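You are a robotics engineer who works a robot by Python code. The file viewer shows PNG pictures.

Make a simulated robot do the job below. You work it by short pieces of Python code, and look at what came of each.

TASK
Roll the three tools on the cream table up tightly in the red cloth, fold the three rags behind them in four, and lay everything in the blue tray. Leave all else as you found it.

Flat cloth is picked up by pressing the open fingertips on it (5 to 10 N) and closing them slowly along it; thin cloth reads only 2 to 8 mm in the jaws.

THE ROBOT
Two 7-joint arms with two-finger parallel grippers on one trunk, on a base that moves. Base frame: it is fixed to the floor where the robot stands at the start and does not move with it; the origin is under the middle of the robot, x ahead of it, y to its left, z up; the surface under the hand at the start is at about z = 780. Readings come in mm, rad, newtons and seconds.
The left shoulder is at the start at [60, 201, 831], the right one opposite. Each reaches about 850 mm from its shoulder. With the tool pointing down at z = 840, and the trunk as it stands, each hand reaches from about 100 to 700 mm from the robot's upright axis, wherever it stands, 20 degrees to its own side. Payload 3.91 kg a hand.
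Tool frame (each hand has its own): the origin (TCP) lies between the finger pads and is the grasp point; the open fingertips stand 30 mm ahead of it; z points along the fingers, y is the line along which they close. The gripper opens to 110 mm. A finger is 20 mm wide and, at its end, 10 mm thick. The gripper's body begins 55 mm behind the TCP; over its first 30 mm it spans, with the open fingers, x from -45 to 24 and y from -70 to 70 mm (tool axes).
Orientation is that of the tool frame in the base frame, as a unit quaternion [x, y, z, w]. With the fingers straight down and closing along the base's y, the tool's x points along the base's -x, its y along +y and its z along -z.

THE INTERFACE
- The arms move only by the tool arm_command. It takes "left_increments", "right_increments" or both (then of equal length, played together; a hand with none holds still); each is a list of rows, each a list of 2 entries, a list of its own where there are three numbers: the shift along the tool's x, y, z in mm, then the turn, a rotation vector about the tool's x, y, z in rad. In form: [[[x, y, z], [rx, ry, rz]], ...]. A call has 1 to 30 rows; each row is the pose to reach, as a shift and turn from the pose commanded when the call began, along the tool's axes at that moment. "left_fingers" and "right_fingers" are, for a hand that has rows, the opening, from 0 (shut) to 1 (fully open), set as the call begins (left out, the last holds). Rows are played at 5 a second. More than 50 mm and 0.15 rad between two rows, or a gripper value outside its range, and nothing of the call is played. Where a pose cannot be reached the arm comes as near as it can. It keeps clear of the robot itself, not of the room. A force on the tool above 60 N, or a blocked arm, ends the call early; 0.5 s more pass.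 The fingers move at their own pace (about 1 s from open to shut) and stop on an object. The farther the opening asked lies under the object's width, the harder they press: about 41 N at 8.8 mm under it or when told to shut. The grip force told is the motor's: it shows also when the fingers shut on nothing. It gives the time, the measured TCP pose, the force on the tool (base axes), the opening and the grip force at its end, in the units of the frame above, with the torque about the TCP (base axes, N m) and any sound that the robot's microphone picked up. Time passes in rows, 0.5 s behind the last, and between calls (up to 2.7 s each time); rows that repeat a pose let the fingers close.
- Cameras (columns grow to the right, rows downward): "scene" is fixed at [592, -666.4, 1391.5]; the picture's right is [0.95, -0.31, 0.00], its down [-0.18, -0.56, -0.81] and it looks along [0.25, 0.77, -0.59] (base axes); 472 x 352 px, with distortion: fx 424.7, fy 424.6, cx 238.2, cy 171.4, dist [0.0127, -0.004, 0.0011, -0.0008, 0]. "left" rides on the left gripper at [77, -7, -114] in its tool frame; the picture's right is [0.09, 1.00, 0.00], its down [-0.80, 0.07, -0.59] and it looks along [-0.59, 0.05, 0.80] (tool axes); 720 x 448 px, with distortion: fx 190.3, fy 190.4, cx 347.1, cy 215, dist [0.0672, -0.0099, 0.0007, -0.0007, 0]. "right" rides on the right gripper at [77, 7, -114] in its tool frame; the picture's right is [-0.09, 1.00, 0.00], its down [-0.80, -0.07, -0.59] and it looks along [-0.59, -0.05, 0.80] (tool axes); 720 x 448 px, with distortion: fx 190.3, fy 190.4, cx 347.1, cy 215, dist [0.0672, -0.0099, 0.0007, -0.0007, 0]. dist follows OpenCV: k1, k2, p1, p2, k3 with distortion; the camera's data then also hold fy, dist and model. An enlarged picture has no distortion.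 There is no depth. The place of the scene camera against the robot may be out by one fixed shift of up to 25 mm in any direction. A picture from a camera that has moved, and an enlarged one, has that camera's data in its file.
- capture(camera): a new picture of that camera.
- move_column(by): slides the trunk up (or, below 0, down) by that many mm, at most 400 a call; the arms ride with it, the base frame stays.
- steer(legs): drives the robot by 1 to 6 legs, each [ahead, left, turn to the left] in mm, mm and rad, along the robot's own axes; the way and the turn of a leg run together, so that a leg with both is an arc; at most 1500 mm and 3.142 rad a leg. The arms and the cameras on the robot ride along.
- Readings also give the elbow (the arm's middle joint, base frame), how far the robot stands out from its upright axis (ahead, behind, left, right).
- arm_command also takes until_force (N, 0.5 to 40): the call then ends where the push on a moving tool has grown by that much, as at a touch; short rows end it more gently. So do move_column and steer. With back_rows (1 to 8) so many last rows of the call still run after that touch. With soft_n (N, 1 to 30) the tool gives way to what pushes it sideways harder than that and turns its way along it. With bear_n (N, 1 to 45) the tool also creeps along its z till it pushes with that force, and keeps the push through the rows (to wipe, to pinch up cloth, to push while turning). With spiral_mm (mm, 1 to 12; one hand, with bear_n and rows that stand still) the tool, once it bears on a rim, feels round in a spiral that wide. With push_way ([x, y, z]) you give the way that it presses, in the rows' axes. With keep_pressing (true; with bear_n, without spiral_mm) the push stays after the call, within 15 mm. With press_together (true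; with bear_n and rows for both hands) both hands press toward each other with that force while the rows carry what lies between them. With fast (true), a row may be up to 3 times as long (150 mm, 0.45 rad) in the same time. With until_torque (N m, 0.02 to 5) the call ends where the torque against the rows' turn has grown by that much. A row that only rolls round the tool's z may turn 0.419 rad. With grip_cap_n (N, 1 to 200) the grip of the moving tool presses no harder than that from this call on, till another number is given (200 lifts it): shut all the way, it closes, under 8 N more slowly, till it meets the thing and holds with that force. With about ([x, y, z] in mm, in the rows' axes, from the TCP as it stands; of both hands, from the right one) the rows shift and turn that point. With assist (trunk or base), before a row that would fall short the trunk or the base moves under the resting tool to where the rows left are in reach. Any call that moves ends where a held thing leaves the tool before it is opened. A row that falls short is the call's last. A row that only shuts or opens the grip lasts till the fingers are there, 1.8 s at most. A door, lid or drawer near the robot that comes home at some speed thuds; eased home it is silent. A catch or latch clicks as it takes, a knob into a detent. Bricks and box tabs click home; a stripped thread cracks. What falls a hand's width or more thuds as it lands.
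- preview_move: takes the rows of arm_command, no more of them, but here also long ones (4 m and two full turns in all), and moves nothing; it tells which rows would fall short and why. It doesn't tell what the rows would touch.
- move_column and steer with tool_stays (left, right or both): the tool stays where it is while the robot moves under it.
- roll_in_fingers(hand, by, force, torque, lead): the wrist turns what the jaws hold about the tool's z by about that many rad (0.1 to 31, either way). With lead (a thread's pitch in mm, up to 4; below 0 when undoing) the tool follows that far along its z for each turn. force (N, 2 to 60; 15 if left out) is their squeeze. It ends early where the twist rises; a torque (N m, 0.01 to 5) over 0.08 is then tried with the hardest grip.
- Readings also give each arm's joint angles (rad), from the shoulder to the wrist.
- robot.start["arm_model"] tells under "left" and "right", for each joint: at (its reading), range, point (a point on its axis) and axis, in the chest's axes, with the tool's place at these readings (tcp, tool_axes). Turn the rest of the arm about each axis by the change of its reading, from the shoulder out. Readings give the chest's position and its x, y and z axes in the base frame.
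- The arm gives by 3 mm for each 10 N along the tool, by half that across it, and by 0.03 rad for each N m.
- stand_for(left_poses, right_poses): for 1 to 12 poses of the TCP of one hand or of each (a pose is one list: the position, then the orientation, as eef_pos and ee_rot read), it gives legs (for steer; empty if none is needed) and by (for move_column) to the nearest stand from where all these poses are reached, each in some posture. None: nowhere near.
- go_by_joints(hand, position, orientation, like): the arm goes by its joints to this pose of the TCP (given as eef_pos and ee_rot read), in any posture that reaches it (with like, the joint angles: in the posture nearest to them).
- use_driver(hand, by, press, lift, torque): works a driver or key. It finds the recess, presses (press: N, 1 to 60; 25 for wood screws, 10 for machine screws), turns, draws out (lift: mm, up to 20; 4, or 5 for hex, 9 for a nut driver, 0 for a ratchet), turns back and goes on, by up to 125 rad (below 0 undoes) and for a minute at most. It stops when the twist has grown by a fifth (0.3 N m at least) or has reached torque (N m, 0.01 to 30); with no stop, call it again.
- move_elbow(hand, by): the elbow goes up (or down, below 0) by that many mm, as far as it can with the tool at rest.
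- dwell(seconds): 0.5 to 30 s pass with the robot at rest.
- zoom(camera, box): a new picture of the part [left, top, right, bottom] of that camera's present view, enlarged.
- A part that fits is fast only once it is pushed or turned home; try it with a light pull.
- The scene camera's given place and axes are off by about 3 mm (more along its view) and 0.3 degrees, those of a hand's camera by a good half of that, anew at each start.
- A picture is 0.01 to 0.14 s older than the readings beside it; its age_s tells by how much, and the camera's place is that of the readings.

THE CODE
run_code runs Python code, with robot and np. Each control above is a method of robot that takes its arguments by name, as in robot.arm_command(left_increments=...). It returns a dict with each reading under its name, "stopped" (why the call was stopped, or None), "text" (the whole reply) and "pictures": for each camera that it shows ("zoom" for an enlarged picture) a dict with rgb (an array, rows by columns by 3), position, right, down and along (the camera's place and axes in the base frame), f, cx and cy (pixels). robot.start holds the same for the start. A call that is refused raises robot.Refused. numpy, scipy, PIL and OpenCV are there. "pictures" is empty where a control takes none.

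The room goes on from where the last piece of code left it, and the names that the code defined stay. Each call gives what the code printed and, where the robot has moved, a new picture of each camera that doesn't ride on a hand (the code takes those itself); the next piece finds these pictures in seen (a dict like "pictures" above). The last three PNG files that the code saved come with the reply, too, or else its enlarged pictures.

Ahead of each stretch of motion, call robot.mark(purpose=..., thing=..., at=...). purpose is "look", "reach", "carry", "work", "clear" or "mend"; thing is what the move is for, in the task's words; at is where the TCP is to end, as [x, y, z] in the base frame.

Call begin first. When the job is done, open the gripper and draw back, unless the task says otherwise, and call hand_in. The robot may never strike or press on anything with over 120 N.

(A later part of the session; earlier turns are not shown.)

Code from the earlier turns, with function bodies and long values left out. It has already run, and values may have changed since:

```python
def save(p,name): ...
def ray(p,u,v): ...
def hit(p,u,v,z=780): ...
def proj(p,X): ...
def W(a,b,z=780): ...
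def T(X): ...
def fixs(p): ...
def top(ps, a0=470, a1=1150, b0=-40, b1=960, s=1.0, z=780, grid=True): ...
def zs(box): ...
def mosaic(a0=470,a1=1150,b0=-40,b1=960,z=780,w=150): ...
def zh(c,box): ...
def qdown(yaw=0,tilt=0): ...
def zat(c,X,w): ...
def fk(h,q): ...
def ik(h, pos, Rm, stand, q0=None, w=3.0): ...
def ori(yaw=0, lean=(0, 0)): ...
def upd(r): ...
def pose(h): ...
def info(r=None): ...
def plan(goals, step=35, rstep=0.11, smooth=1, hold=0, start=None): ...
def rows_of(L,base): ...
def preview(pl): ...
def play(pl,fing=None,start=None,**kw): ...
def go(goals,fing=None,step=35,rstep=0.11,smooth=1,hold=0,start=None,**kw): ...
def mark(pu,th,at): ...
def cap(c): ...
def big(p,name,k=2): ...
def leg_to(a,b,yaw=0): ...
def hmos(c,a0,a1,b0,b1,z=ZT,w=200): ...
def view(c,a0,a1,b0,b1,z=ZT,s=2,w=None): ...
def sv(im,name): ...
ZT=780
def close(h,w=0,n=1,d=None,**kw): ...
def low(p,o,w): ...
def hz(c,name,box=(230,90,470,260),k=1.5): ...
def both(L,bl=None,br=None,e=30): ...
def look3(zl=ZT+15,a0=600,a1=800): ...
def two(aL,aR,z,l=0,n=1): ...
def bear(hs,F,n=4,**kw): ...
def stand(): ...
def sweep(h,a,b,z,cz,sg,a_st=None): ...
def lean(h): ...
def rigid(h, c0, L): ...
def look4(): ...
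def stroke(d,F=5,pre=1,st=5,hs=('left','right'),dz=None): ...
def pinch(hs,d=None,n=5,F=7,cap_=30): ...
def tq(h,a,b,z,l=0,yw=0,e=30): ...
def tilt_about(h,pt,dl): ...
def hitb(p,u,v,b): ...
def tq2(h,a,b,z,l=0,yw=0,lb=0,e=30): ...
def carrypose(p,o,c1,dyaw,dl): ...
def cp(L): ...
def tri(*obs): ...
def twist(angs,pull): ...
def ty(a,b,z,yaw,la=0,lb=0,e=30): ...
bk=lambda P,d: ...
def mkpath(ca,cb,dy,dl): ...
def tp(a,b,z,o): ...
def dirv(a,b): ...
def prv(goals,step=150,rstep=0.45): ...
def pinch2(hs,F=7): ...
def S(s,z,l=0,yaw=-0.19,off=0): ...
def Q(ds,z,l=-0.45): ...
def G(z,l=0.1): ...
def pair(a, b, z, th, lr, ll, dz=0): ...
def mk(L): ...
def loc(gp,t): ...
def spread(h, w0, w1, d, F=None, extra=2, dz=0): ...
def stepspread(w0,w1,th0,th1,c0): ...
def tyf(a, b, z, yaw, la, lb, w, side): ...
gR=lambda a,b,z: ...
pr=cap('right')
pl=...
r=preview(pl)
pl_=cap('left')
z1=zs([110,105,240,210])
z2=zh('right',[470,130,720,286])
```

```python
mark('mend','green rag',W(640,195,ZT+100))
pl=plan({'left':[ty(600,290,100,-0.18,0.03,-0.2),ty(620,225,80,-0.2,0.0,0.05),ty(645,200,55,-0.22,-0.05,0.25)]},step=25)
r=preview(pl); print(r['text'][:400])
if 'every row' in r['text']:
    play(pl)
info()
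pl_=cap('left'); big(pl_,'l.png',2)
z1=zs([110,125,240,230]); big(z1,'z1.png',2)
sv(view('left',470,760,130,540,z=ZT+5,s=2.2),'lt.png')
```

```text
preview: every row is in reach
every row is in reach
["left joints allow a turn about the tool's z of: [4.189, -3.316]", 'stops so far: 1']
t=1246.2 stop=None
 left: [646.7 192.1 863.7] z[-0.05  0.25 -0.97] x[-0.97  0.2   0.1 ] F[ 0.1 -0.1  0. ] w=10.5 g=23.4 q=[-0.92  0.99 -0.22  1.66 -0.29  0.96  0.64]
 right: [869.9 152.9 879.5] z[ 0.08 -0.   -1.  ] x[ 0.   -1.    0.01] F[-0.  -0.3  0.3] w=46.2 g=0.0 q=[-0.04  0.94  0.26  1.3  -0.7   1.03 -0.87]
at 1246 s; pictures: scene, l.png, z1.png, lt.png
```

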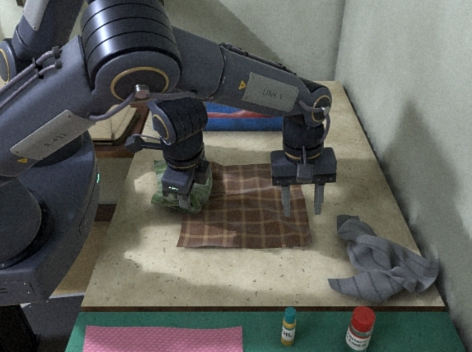

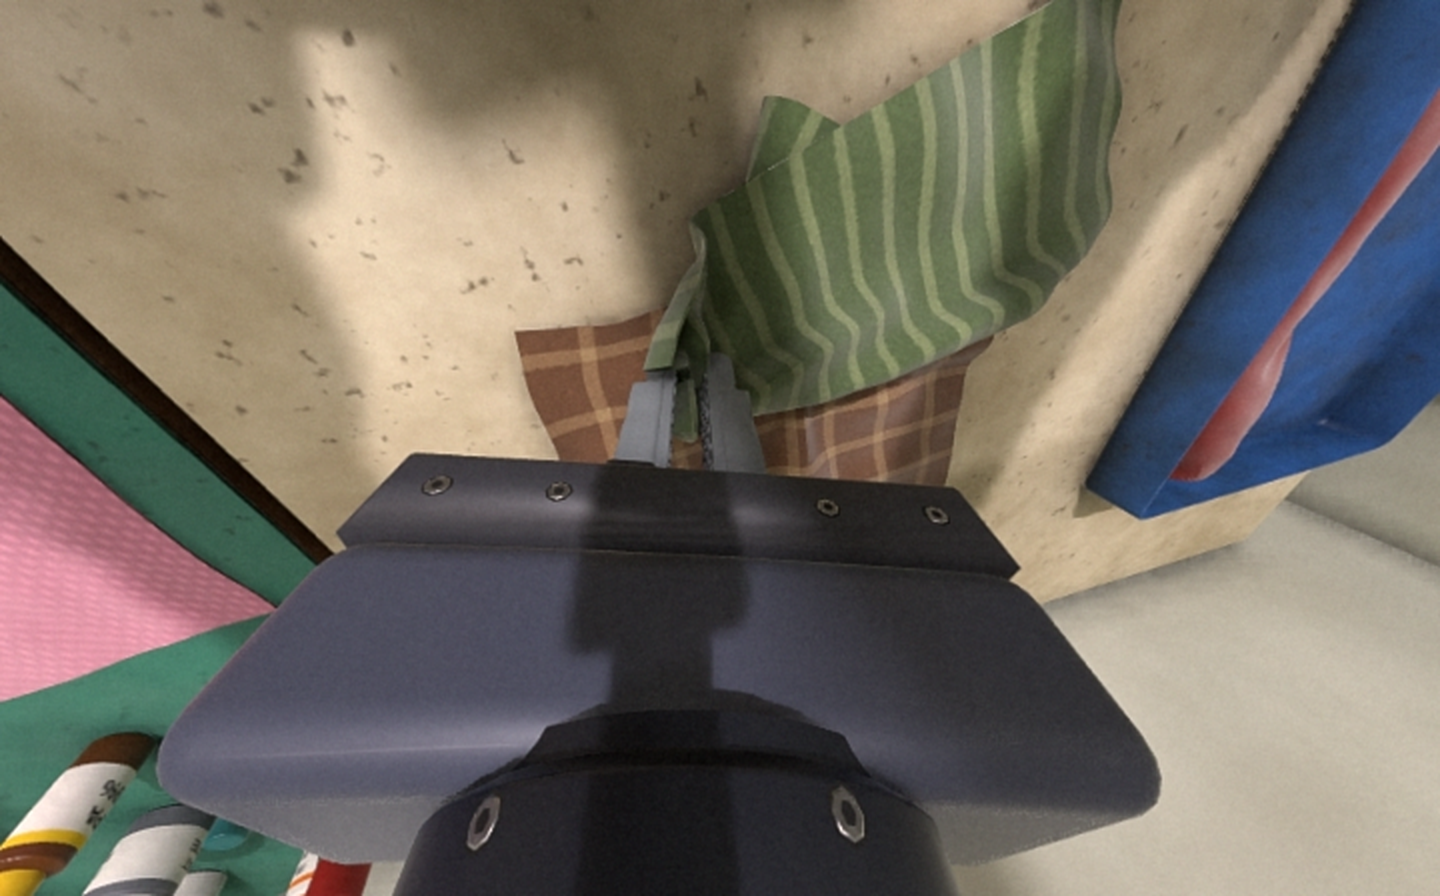

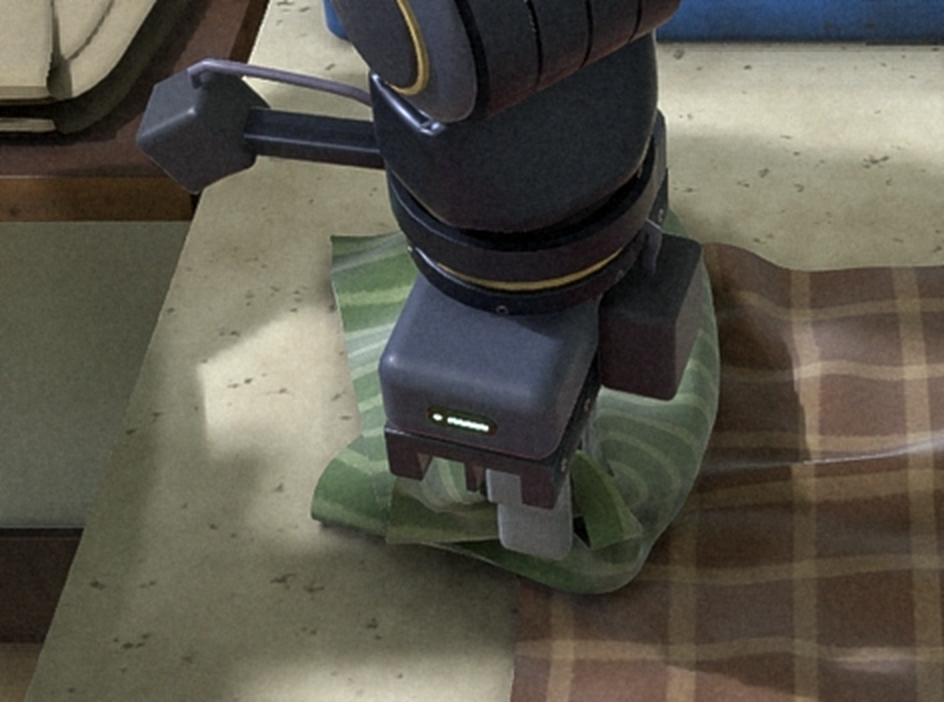

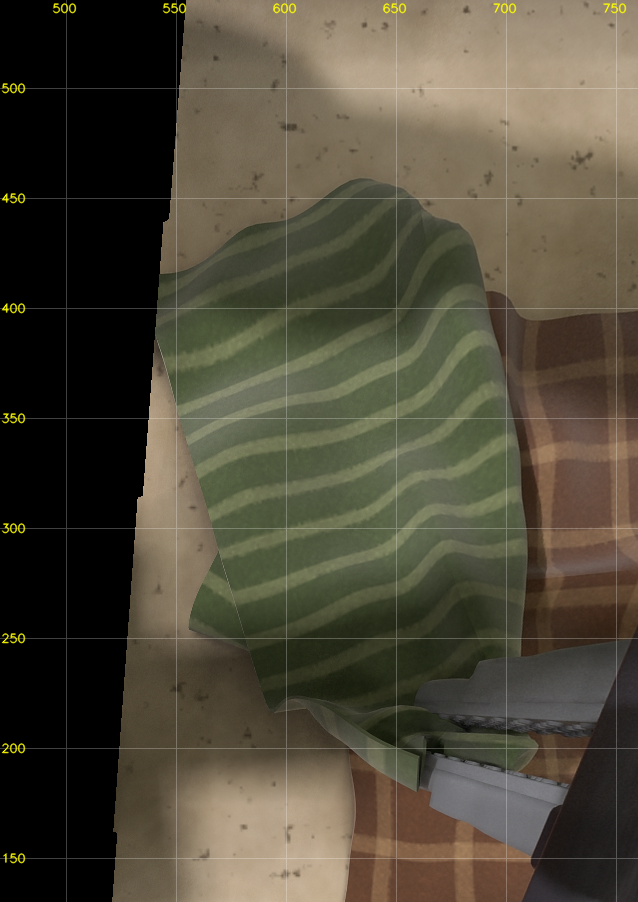

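```python
mark('mend','green rag',W(590,185,ZT+42))
pl=plan({'left':[ty(610,190,35,-0.15,0.0,0.3),ty(590,188,13,-0.1,0.05,0.3)]},step=20)
r=preview(pl); print(r['text'][:400])
if 'every row' in r['text']:
    play(pl)
    pl=plan({'left':[ty(590,186,13,-0.1,0.05,0.3)+(2,),ty(588,168,22,-0.1,0.05,0.3)+(2,),ty(585,175,75,-0.1,0.05,0.2),ty(600,330,130,-0.1,0.05,0.0)]},step=40)
    play(pl,fing={'left':36})
info()
pl_=cap('left'); big(pl_,'l.png',2)
z1=zs([110,125,240,245]); big(z1,'z1.png',2)
sv(view('left',470,800,100,540,z=ZT+5,s=2.2),'lt.png')
```

```text
preview: every row is in reach
every row is in reach
["left joints allow a turn about the tool's z of: [4.538, -2.793]", 'stops so far: 1']
["left joints allow a turn about the tool's z of: [4.189, -3.84]", 'stops so far: 1']
t=1256.8 stop=None
 left: [597.6 330.4 939.6] z[ 0.05 -0.   -1.  ] x[-0.99  0.1  -0.05] F[0.2 0.2 0.1] w=36.3 g=0.0 q=[-0.76  0.38 -0.33  2.16 -0.31  0.75  0.47]
 right: [869.8 153.5 879.5] z[ 0.08 -0.   -1.  ] x[ 0.   -1.    0.01] F[-0.1 -0.3  0.6] w=46.2 g=0.0 q=[-0.04  0.94  0.26  1.3  -0.7   1.03 -0.87]
at 1257 s; pictures: scene, l.png, z1.png, lt.png
```

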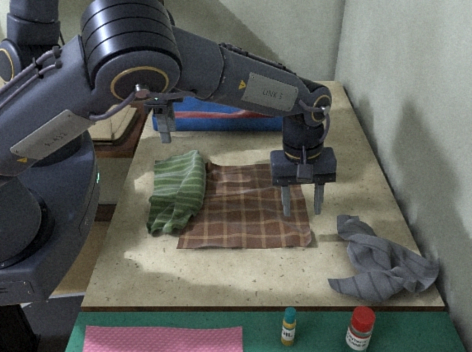

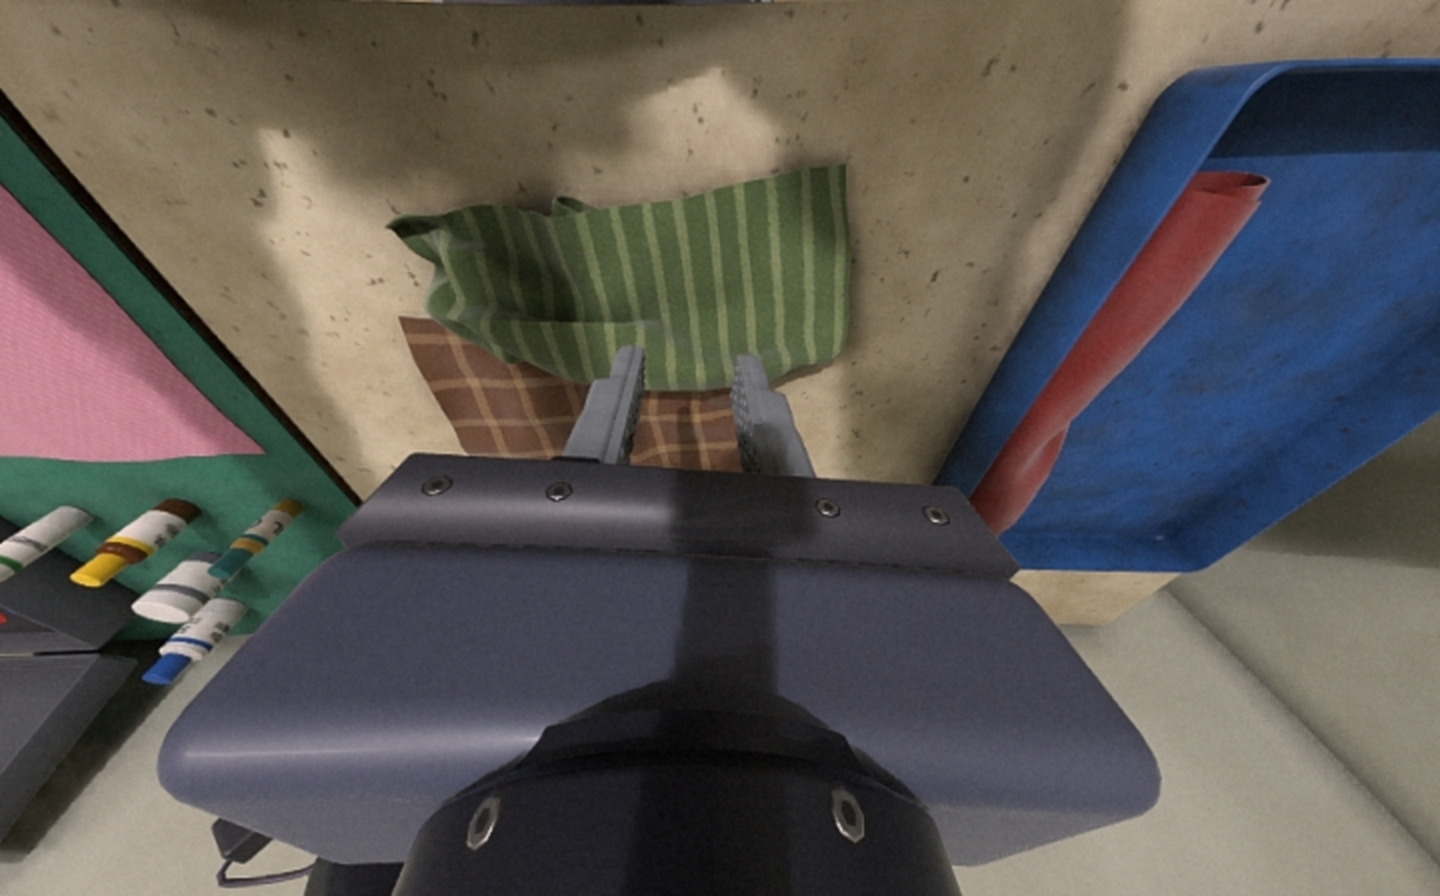

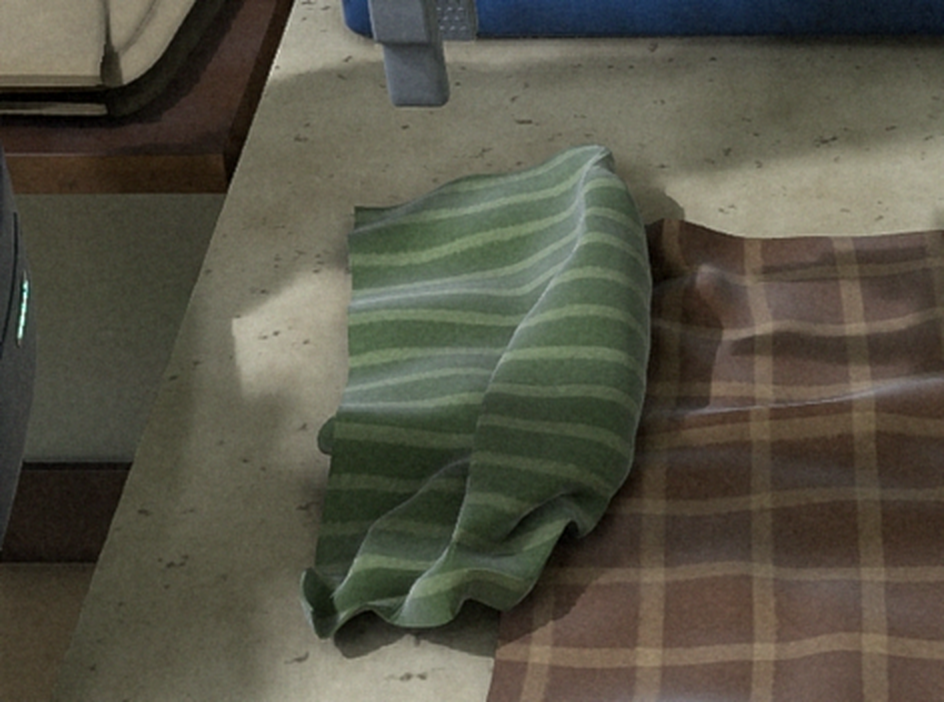

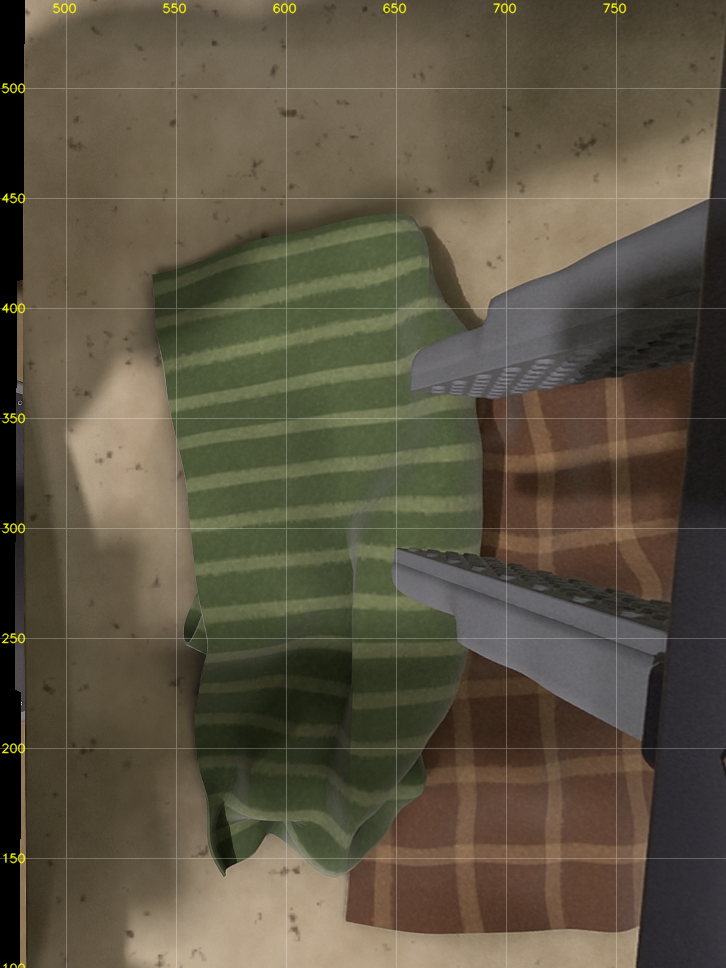

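```python
z1=zs([135,205,189,245]); big(z1,'z1.png',2)
z2=zh('left',[170,80,300,161]); big(z2,'z2.png',2)
z3=zh('right',[590,110,720,191]); big(z3,'z3.png',2)
```

```text
at 1257 s; pictures: z1.png, z2.png, z3.png
```

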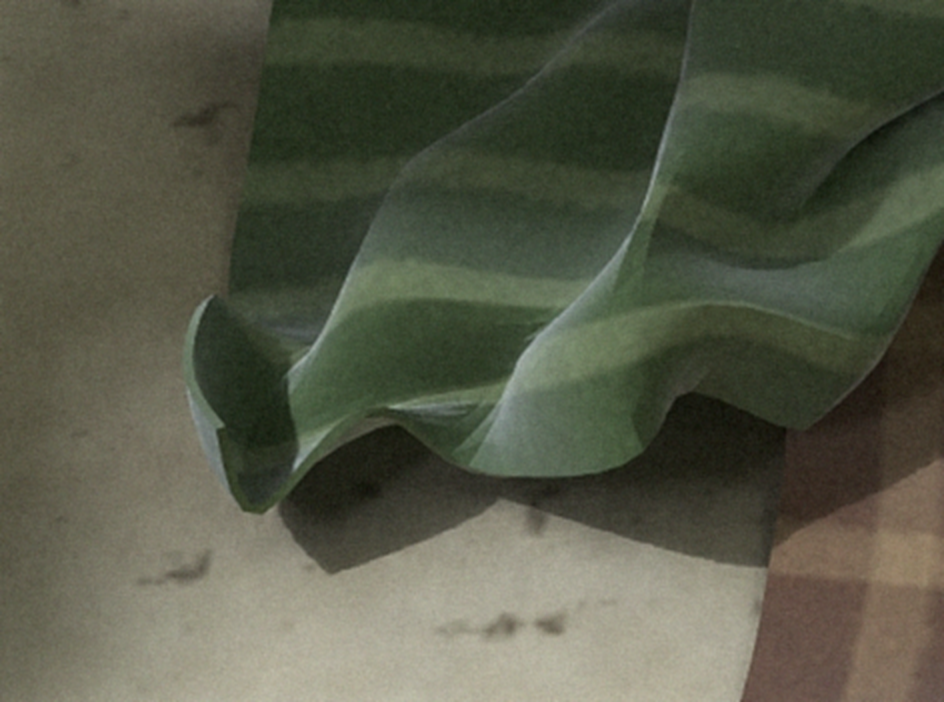

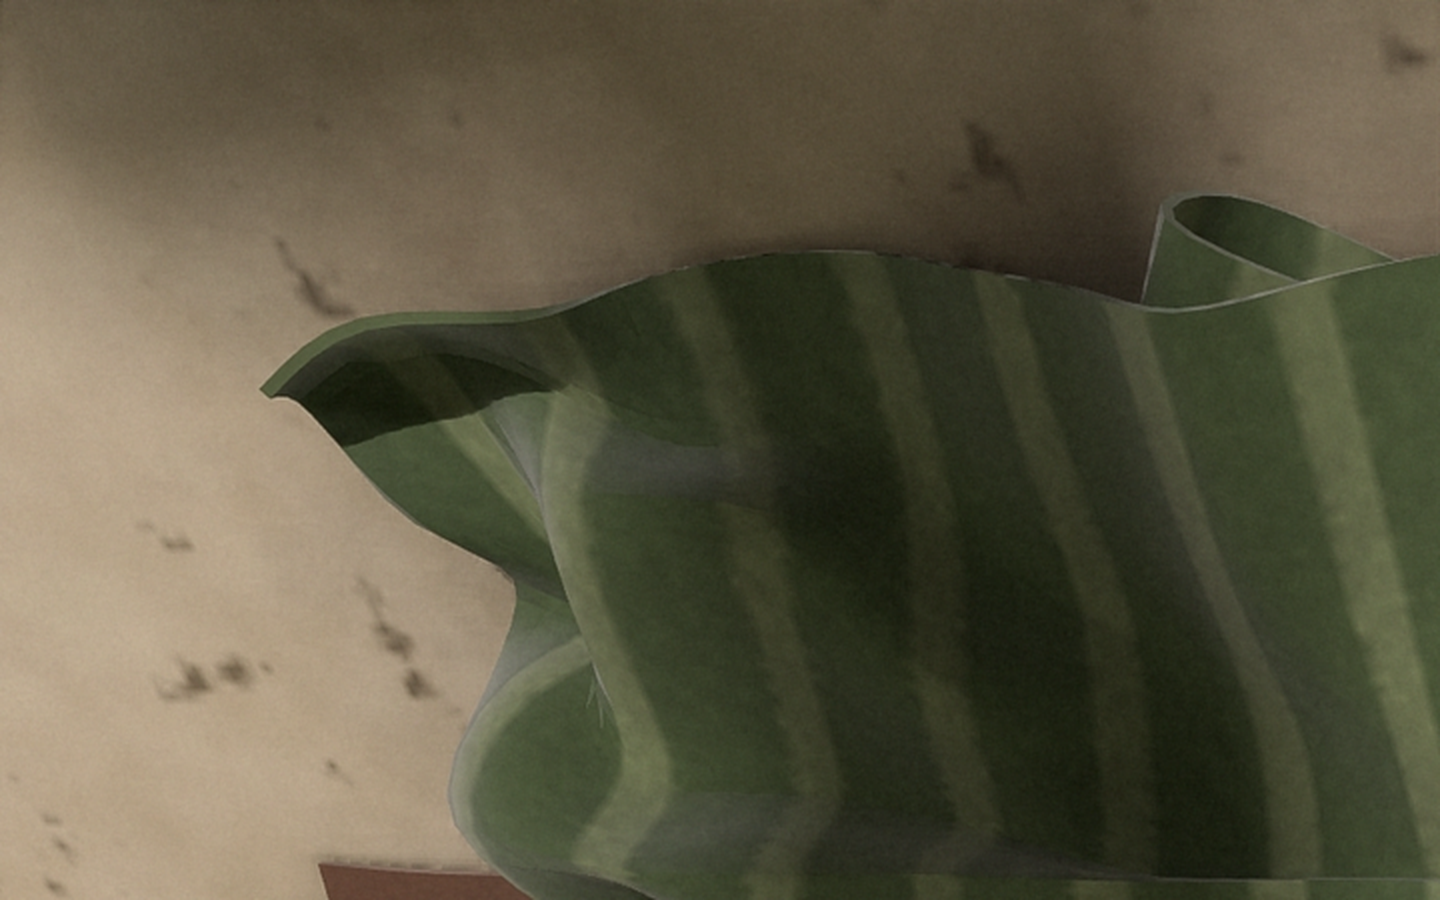

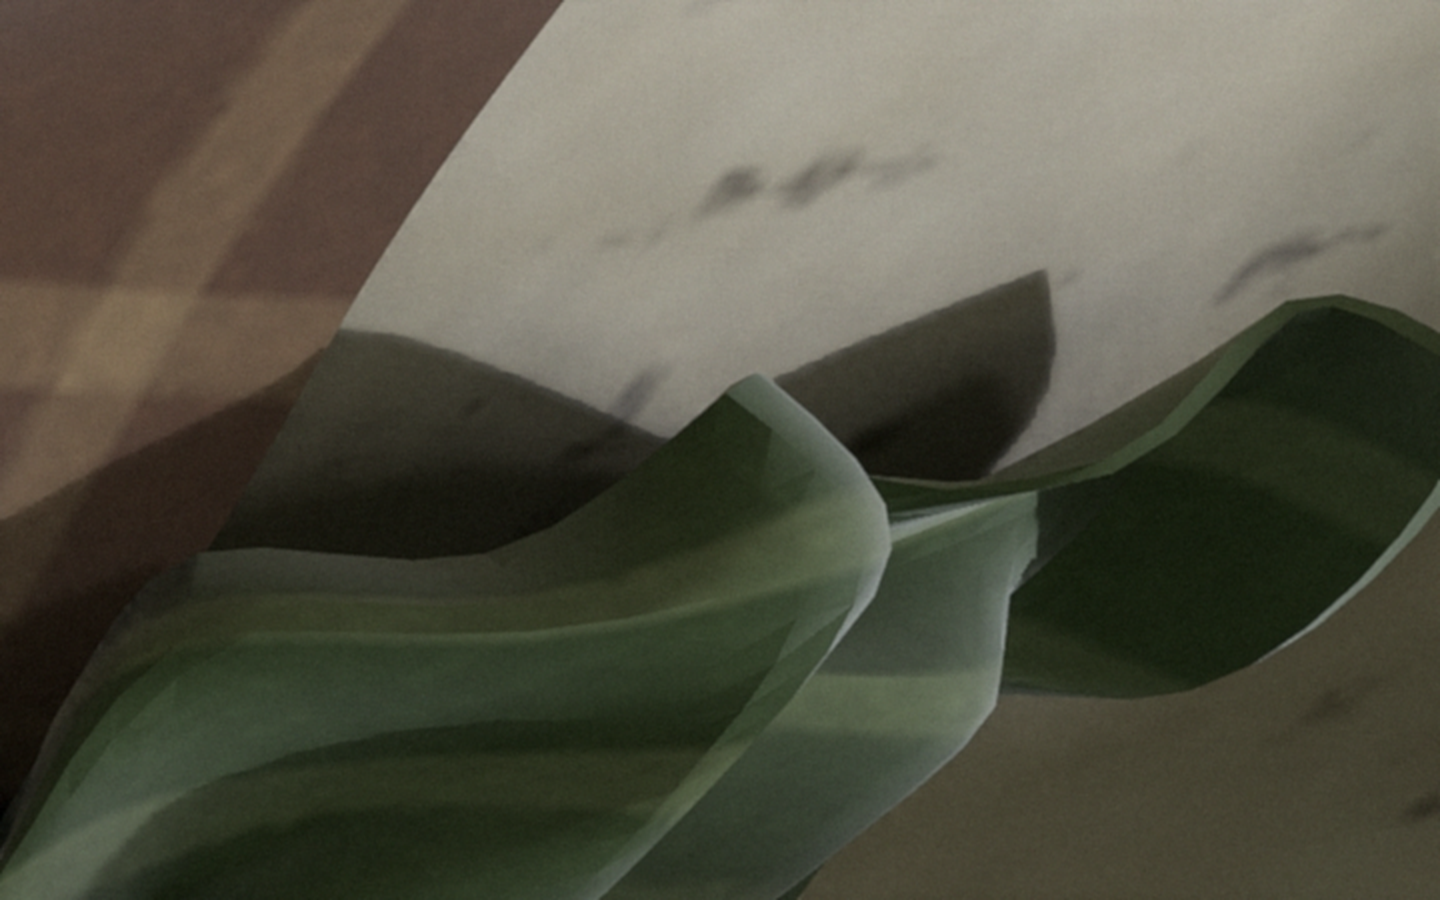

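```python
print('corner',tri((z1,220/2,428/2),(z2,265/2,392/2)))
print('valley',tri((z1,255/2,512/2),(z3,1310/2,298/2)))
print('edge top',tri((z1,212/2,296/2),(z2,420/2,315/2)))
print('arch',tri((z1,380/2,415/2),(z2,515/2,580/2)))
print('lobe',tri((z1,620/2,470/2),(z3,755/2,375/2)))
```

```text
corner (array([569.3, 154.7,  22.2]), array([1.2, 1.2]))
valley (array([574. , 151.4,  11.8]), array([0.6, 0.6]))
edge top (array([563.5, 175.2,  23.1]), array([2.7, 2.7]))
arch (array([587.8, 166.8,  13.8]), array([2.1, 2.1]))
lobe (array([615.7, 152.6,  17.9]), array([0.2, 0.2]))
at 1257 s; pictures: none, as the robot has not moved
```

```python
mark('reach','green rag',W(572,166,ZT+33))
pl=plan({'left':[ty(600,420,120,-0.4,0.05,-0.1),ty(590,470,95,-0.9,0.05,-0.25),ty(585,480,85,-1.2,0.05,-0.3)],
         'right':[ty(740,150,85,1.6,0.08,0.05),ty(590,160,60,1.7,0.03,0.05),ty(571,166,36,1.72,0.0,0.0)]},step=45,rstep=0.13)
r=preview(pl); print(r['text'][:400])
if 'every row' in r['text']:
    play(pl,fing={'left':46,'right':32})
info()
z3=zh('right',[260,90,440,202]); big(z3,'z3.png',2)
pl_=cap('left'); big(pl_,'l.png',2)
z2=zh('left',[260,100,440,212]); big(z2,'z2.png',2)
```

```text
preview: every row is in reach
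every row is in reach
["left joints allow a turn about the tool's z of: [2.443, -5.76]", "right joints allow a turn about the tool's z of: [5.236, -2.967]", 'stops so far: 1']
t=1261.2 stop=None
 left: [583.8 489.5 893.7] z[ 0.05 -0.3  -0.95] x[-0.35  0.89 -0.29] F[ 0.2 -0.   0.1] w=46.4 g=0.0 q=[ 0.18  0.28 -0.13  2.17 -0.01  0.66 -1.62]
 right: [571.8 165.8 846.2] z[-0. -0. -1.] x[ 0.15 -0.99  0.  ] F[-0.  -0.3  0.6] w=37.0 g=0.0 q=[-0.34  0.64  0.18  2.3  -0.88  0.55 -0.27]
at 1261 s; pictures: scene, z3.png, l.png, z2.png
```

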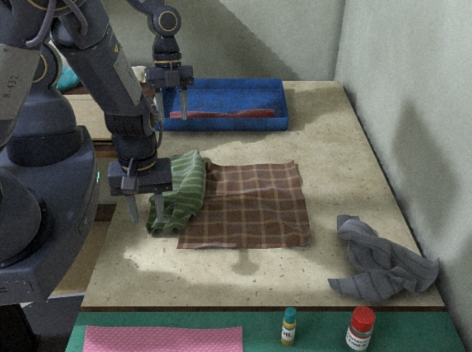

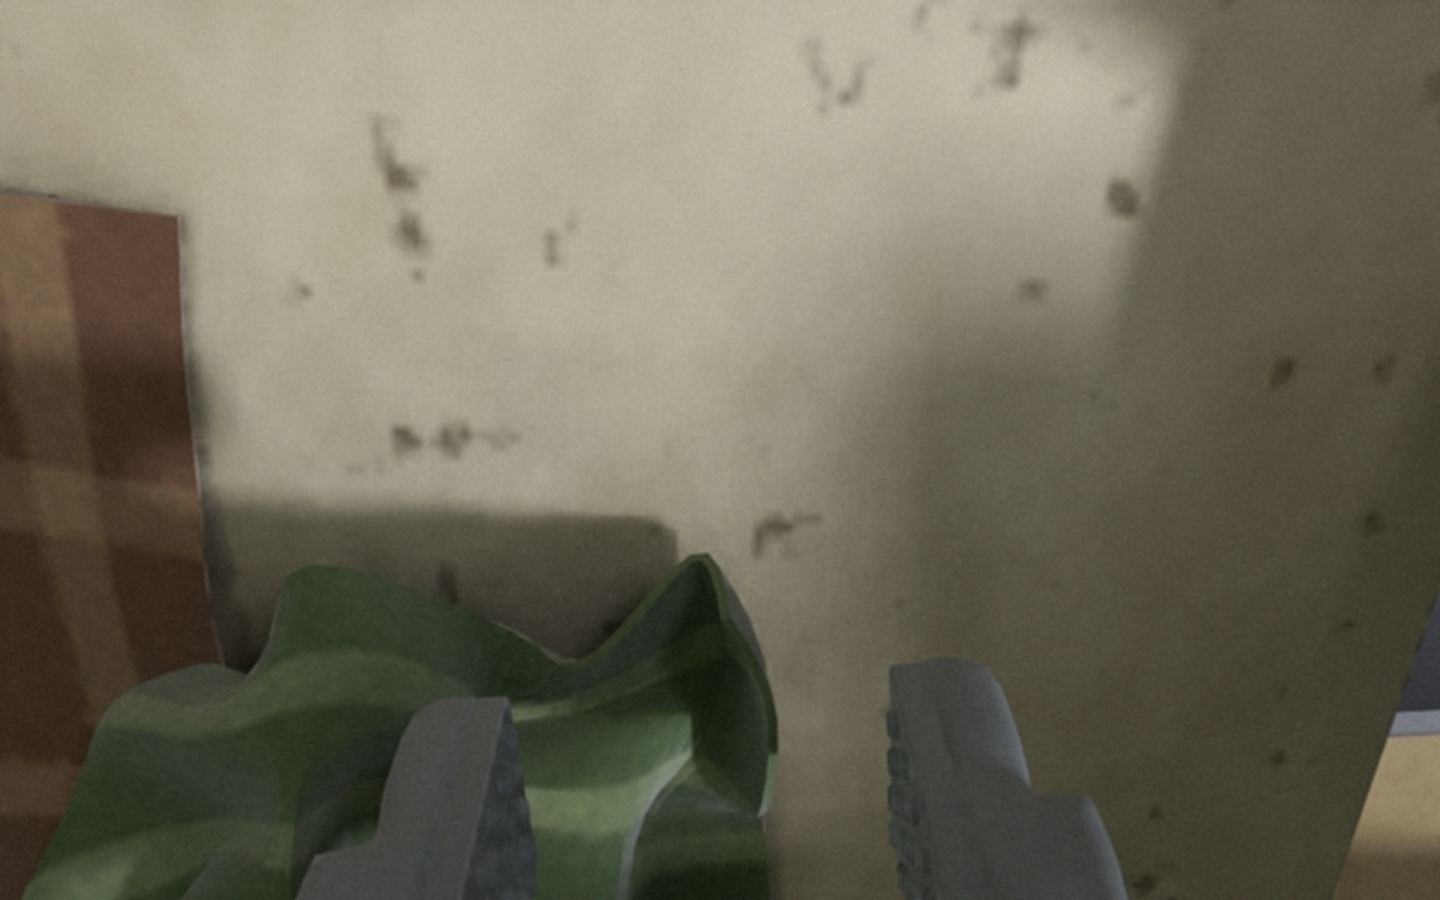

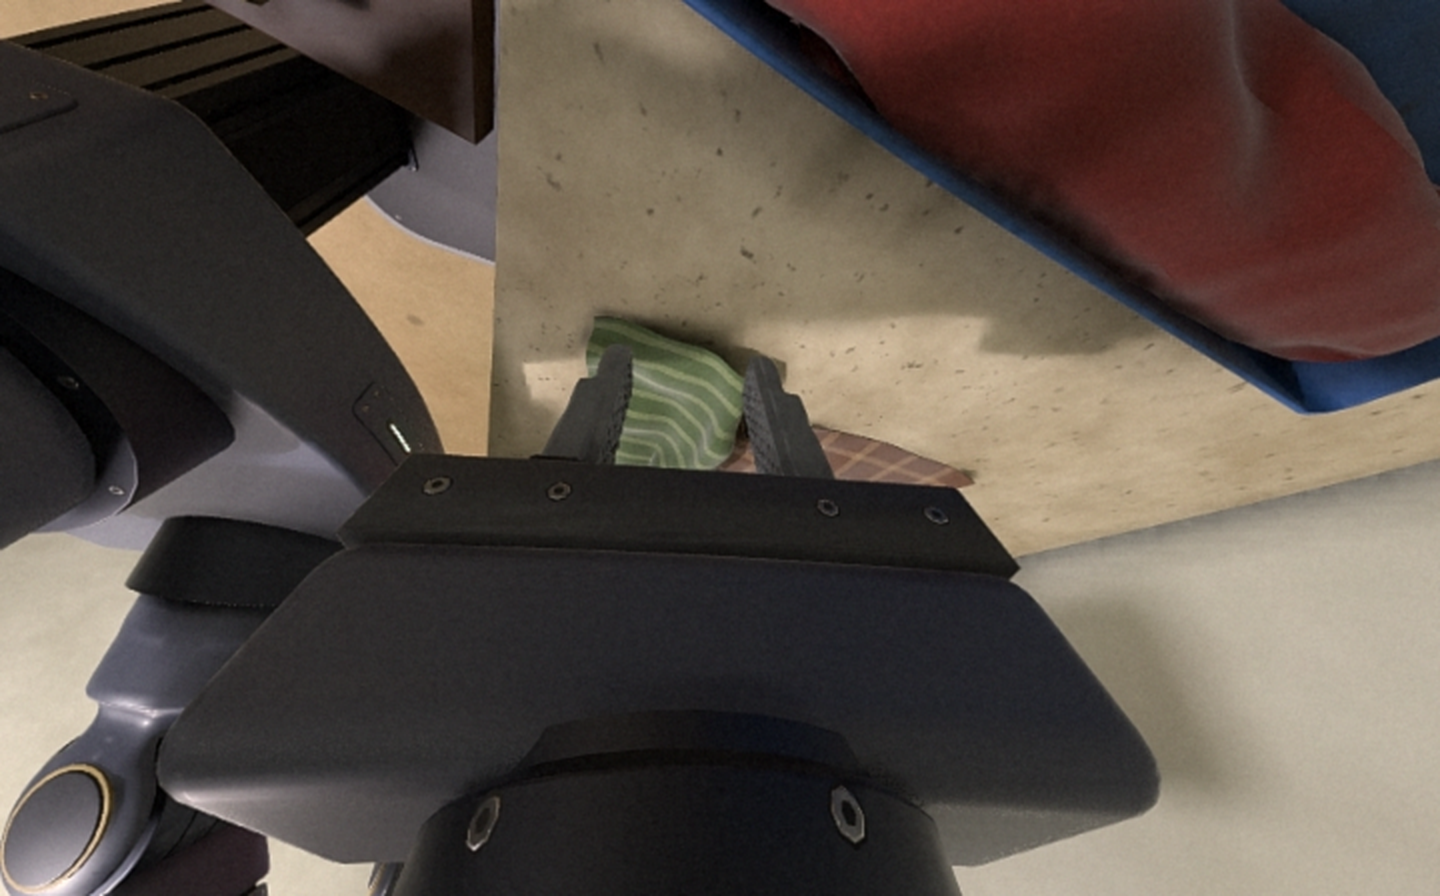

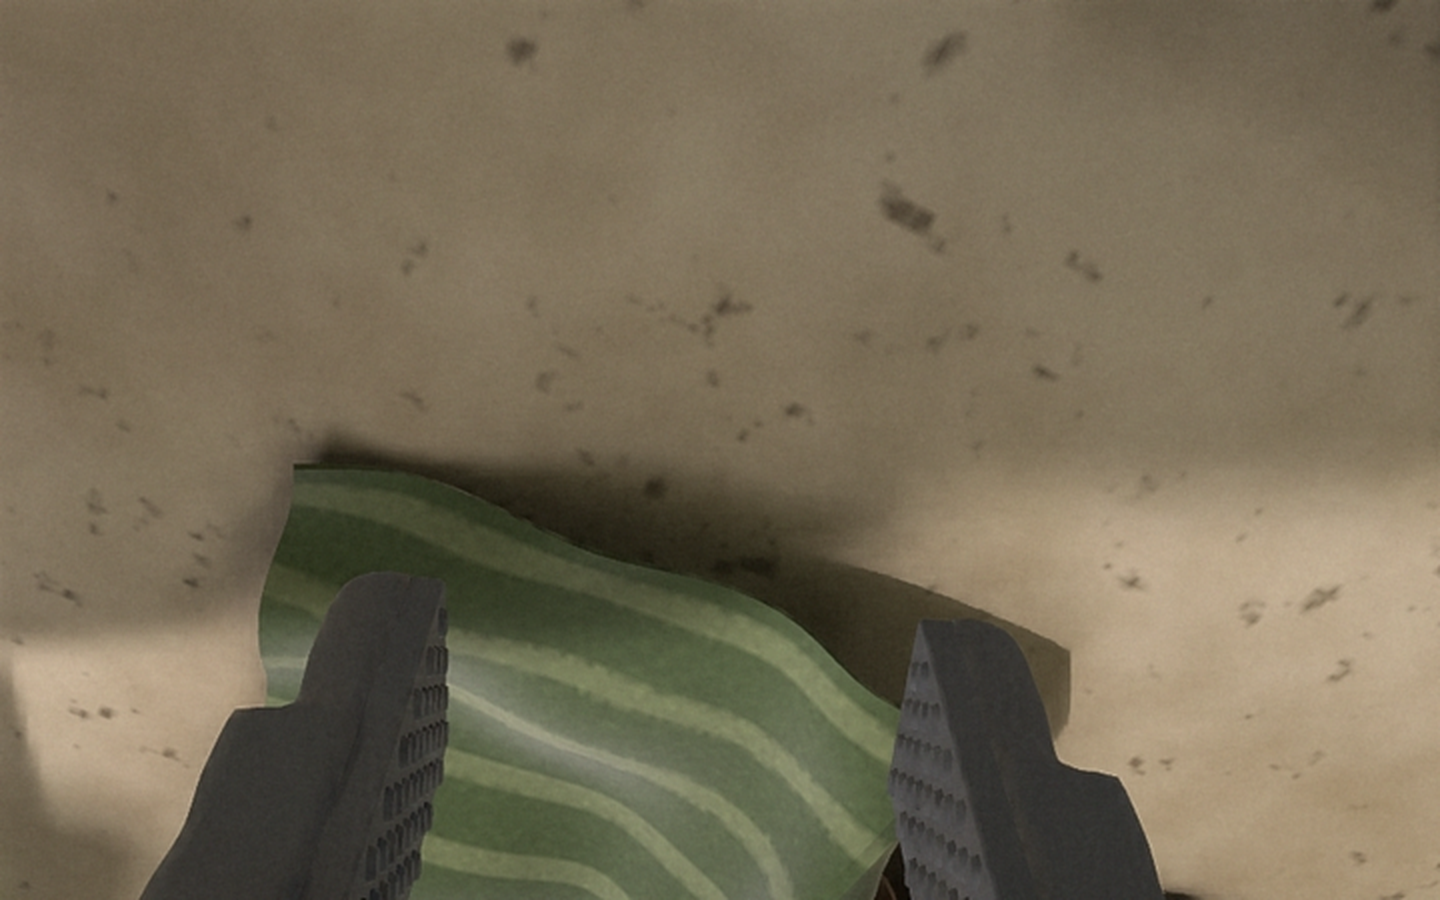

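```python
go({'right':[ty(572,166,5,1.72,0,0)+(3,)]})
pinch2(['right'])
info()
z3=zh('right',[260,110,440,222]); big(z3,'z3.png',2)
```

```text
["right joints allow a turn about the tool's z of: [5.236, -3.142]", 'stops so far: 1']
t=1266.6 stop=None
 left: [583.9 489.6 893.8] z[ 0.05 -0.3  -0.95] x[-0.35  0.89 -0.29] F[-0.2  0.2  0. ] w=46.4 g=0.1 q=[ 0.18  0.28 -0.13  2.17 -0.01  0.66 -1.62]
 right: [572.2 166.9 812.7] z[ 0.  0. -1.] x[ 0.15 -0.99 -0.  ] F[0.3 0.2 4.7] w=1.9 g=25.2 q=[-0.4   0.76  0.07  2.3  -1.01  0.43 -0.15]
at 1267 s; pictures: scene, z3.png
```

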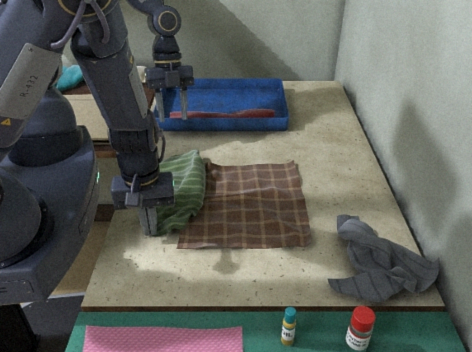

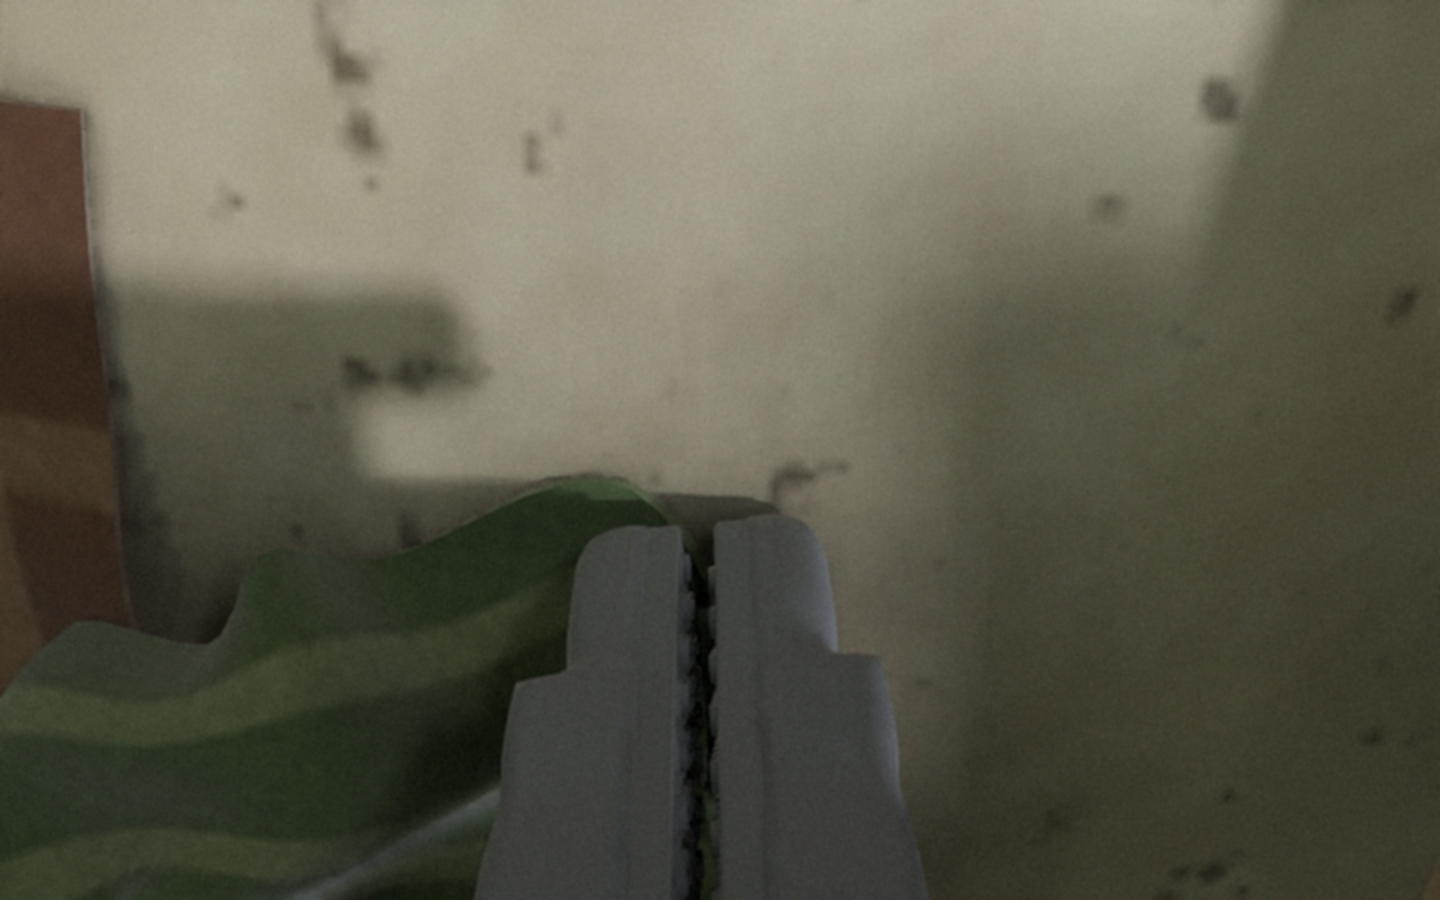

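```python
mark('reach','green rag',W(554,402,ZT+33))
pl=plan({'left':[ty(556,410,45,-1.4,0.02,-0.05),ty(554,403,5,-1.42,0,0)+(3,)]},step=30)
r=preview(pl); print(r['text'][:400])
if 'every row' in r['text']:
    play(pl,fing={'left':40})
    pinch2(['left'])
info()
z2=zh('left',[260,110,440,222]); big(z2,'z2.png',2)
```

```text
preview: every row is in reach
every row is in reach
["left joints allow a turn about the tool's z of: [2.793, -5.585]", 'stops so far: 1']
t=1274.3 stop=None
 left: [555.  402.2 812.9] z[ 0.01  0.   -1.  ] x[-0.15  0.99 -0.  ] F[-0.1  0.4  7.9] w=2.5 g=25.4 q=[-0.46  0.66 -0.4   2.37 -0.53  0.22 -0.89]
 right: [572.1 166.4 812.4] z[ 0.  0. -1.] x[ 0.15 -0.99 -0.  ] F[0.3 0.6 5.2] w=1.9 g=24.6 q=[-0.4   0.76  0.07  2.3  -1.01  0.43 -0.15]
at 1274 s; pictures: scene, z2.png
```

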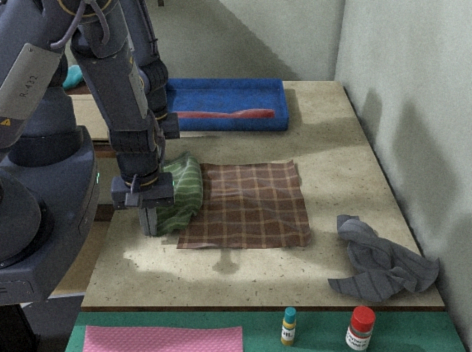

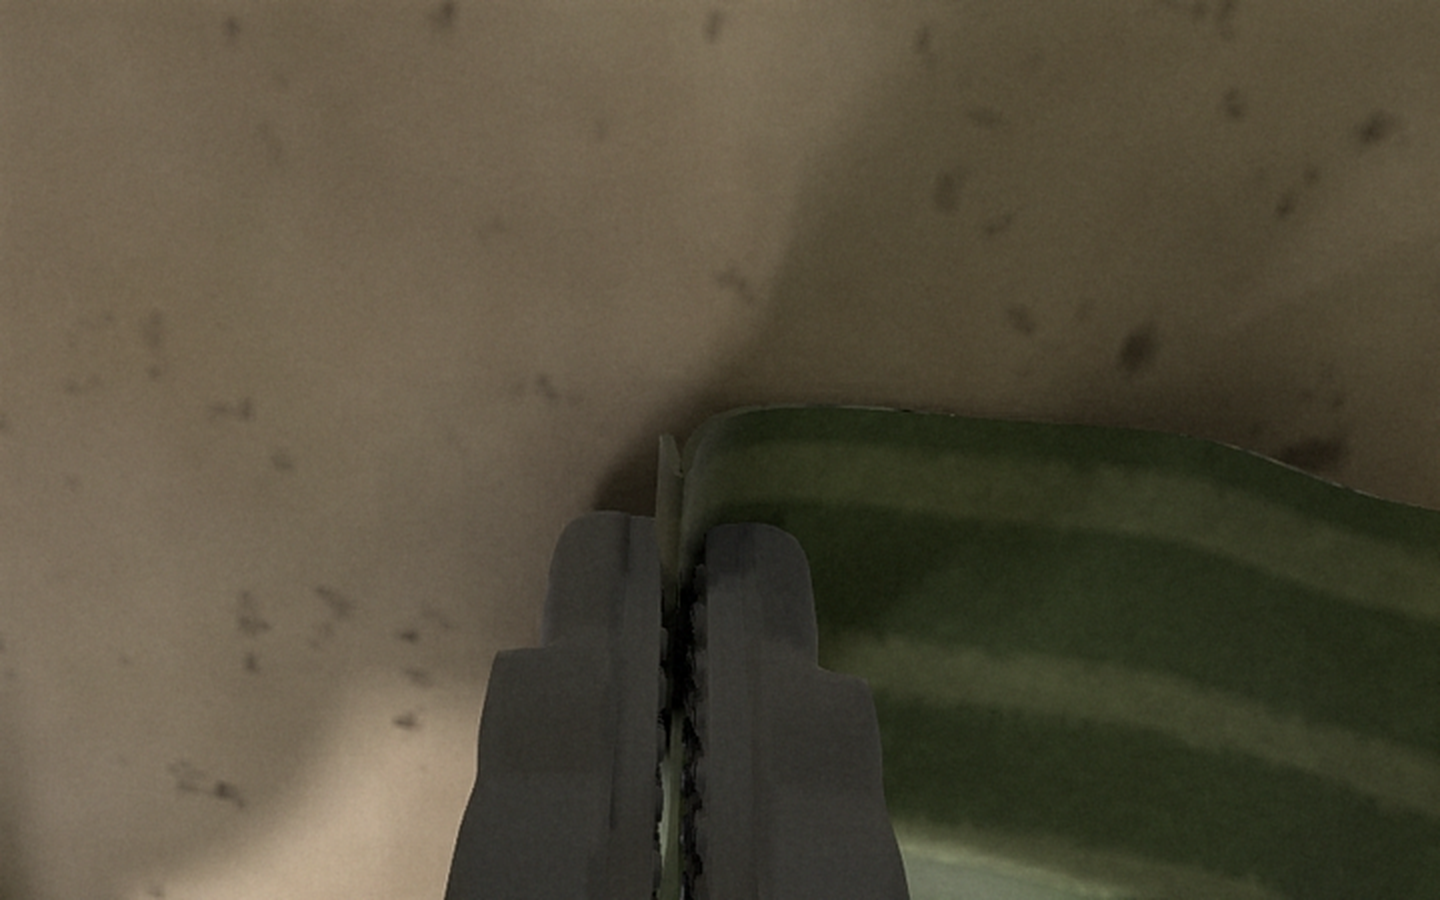

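```python
mark('mend','green rag',W(790,310,ZT+90))
pl=plan({'left':[ty(560,404,35,-1.45,0,0)+(2,),ty(610,418,95,-1.5,-0.05,0),ty(690,430,125,-1.52,-0.1,0),ty(785,440,65,-1.52,-0.2,0)],
         'right':[ty(577,166,35,1.7,0,0)+(2,),ty(625,176,95,1.65,-0.05,0),ty(705,186,125,1.62,-0.1,0),ty(797,194,65,1.62,-0.2,0)]},step=30)
r=preview(pl); print(r['text'][:400])
if 'every row' in r['text']:
    play(pl)
info()
z1=zs([110,115,290,250]); big(z1,'z1.png',2)
pl_=cap('left'); big(pl_,'l.png',2)
pr=cap('right'); big(pr,'r.png',2)
```

```text
preview: every row is in reach
every row is in reach
["left joints allow a turn about the tool's z of: [1.92, -5.061]", "right joints allow a turn about the tool's z of: [4.712, -2.269]", 'stops so far: 1']
t=1277.6 stop=None
 left: [790.4 441.1 871.5] z[-0.2  -0.   -0.98] x[-0.06  1.    0.01] F[ 0.   0.  -0.3] w=2.5 g=25.5 q=[-0.15  0.92 -0.13  1.27 -0.27  1.19 -1.41]
 right: [802.7 193.  873.3] z[-0.2  -0.   -0.98] x[ 0.05 -1.   -0.01] F[-0.7 -1.1  0.5] w=1.9 g=24.7 q=[-0.09  0.99  0.3   1.29 -0.53  1.23 -0.91]
at 1278 s; pictures: scene, z1.png, l.png, r.png
```

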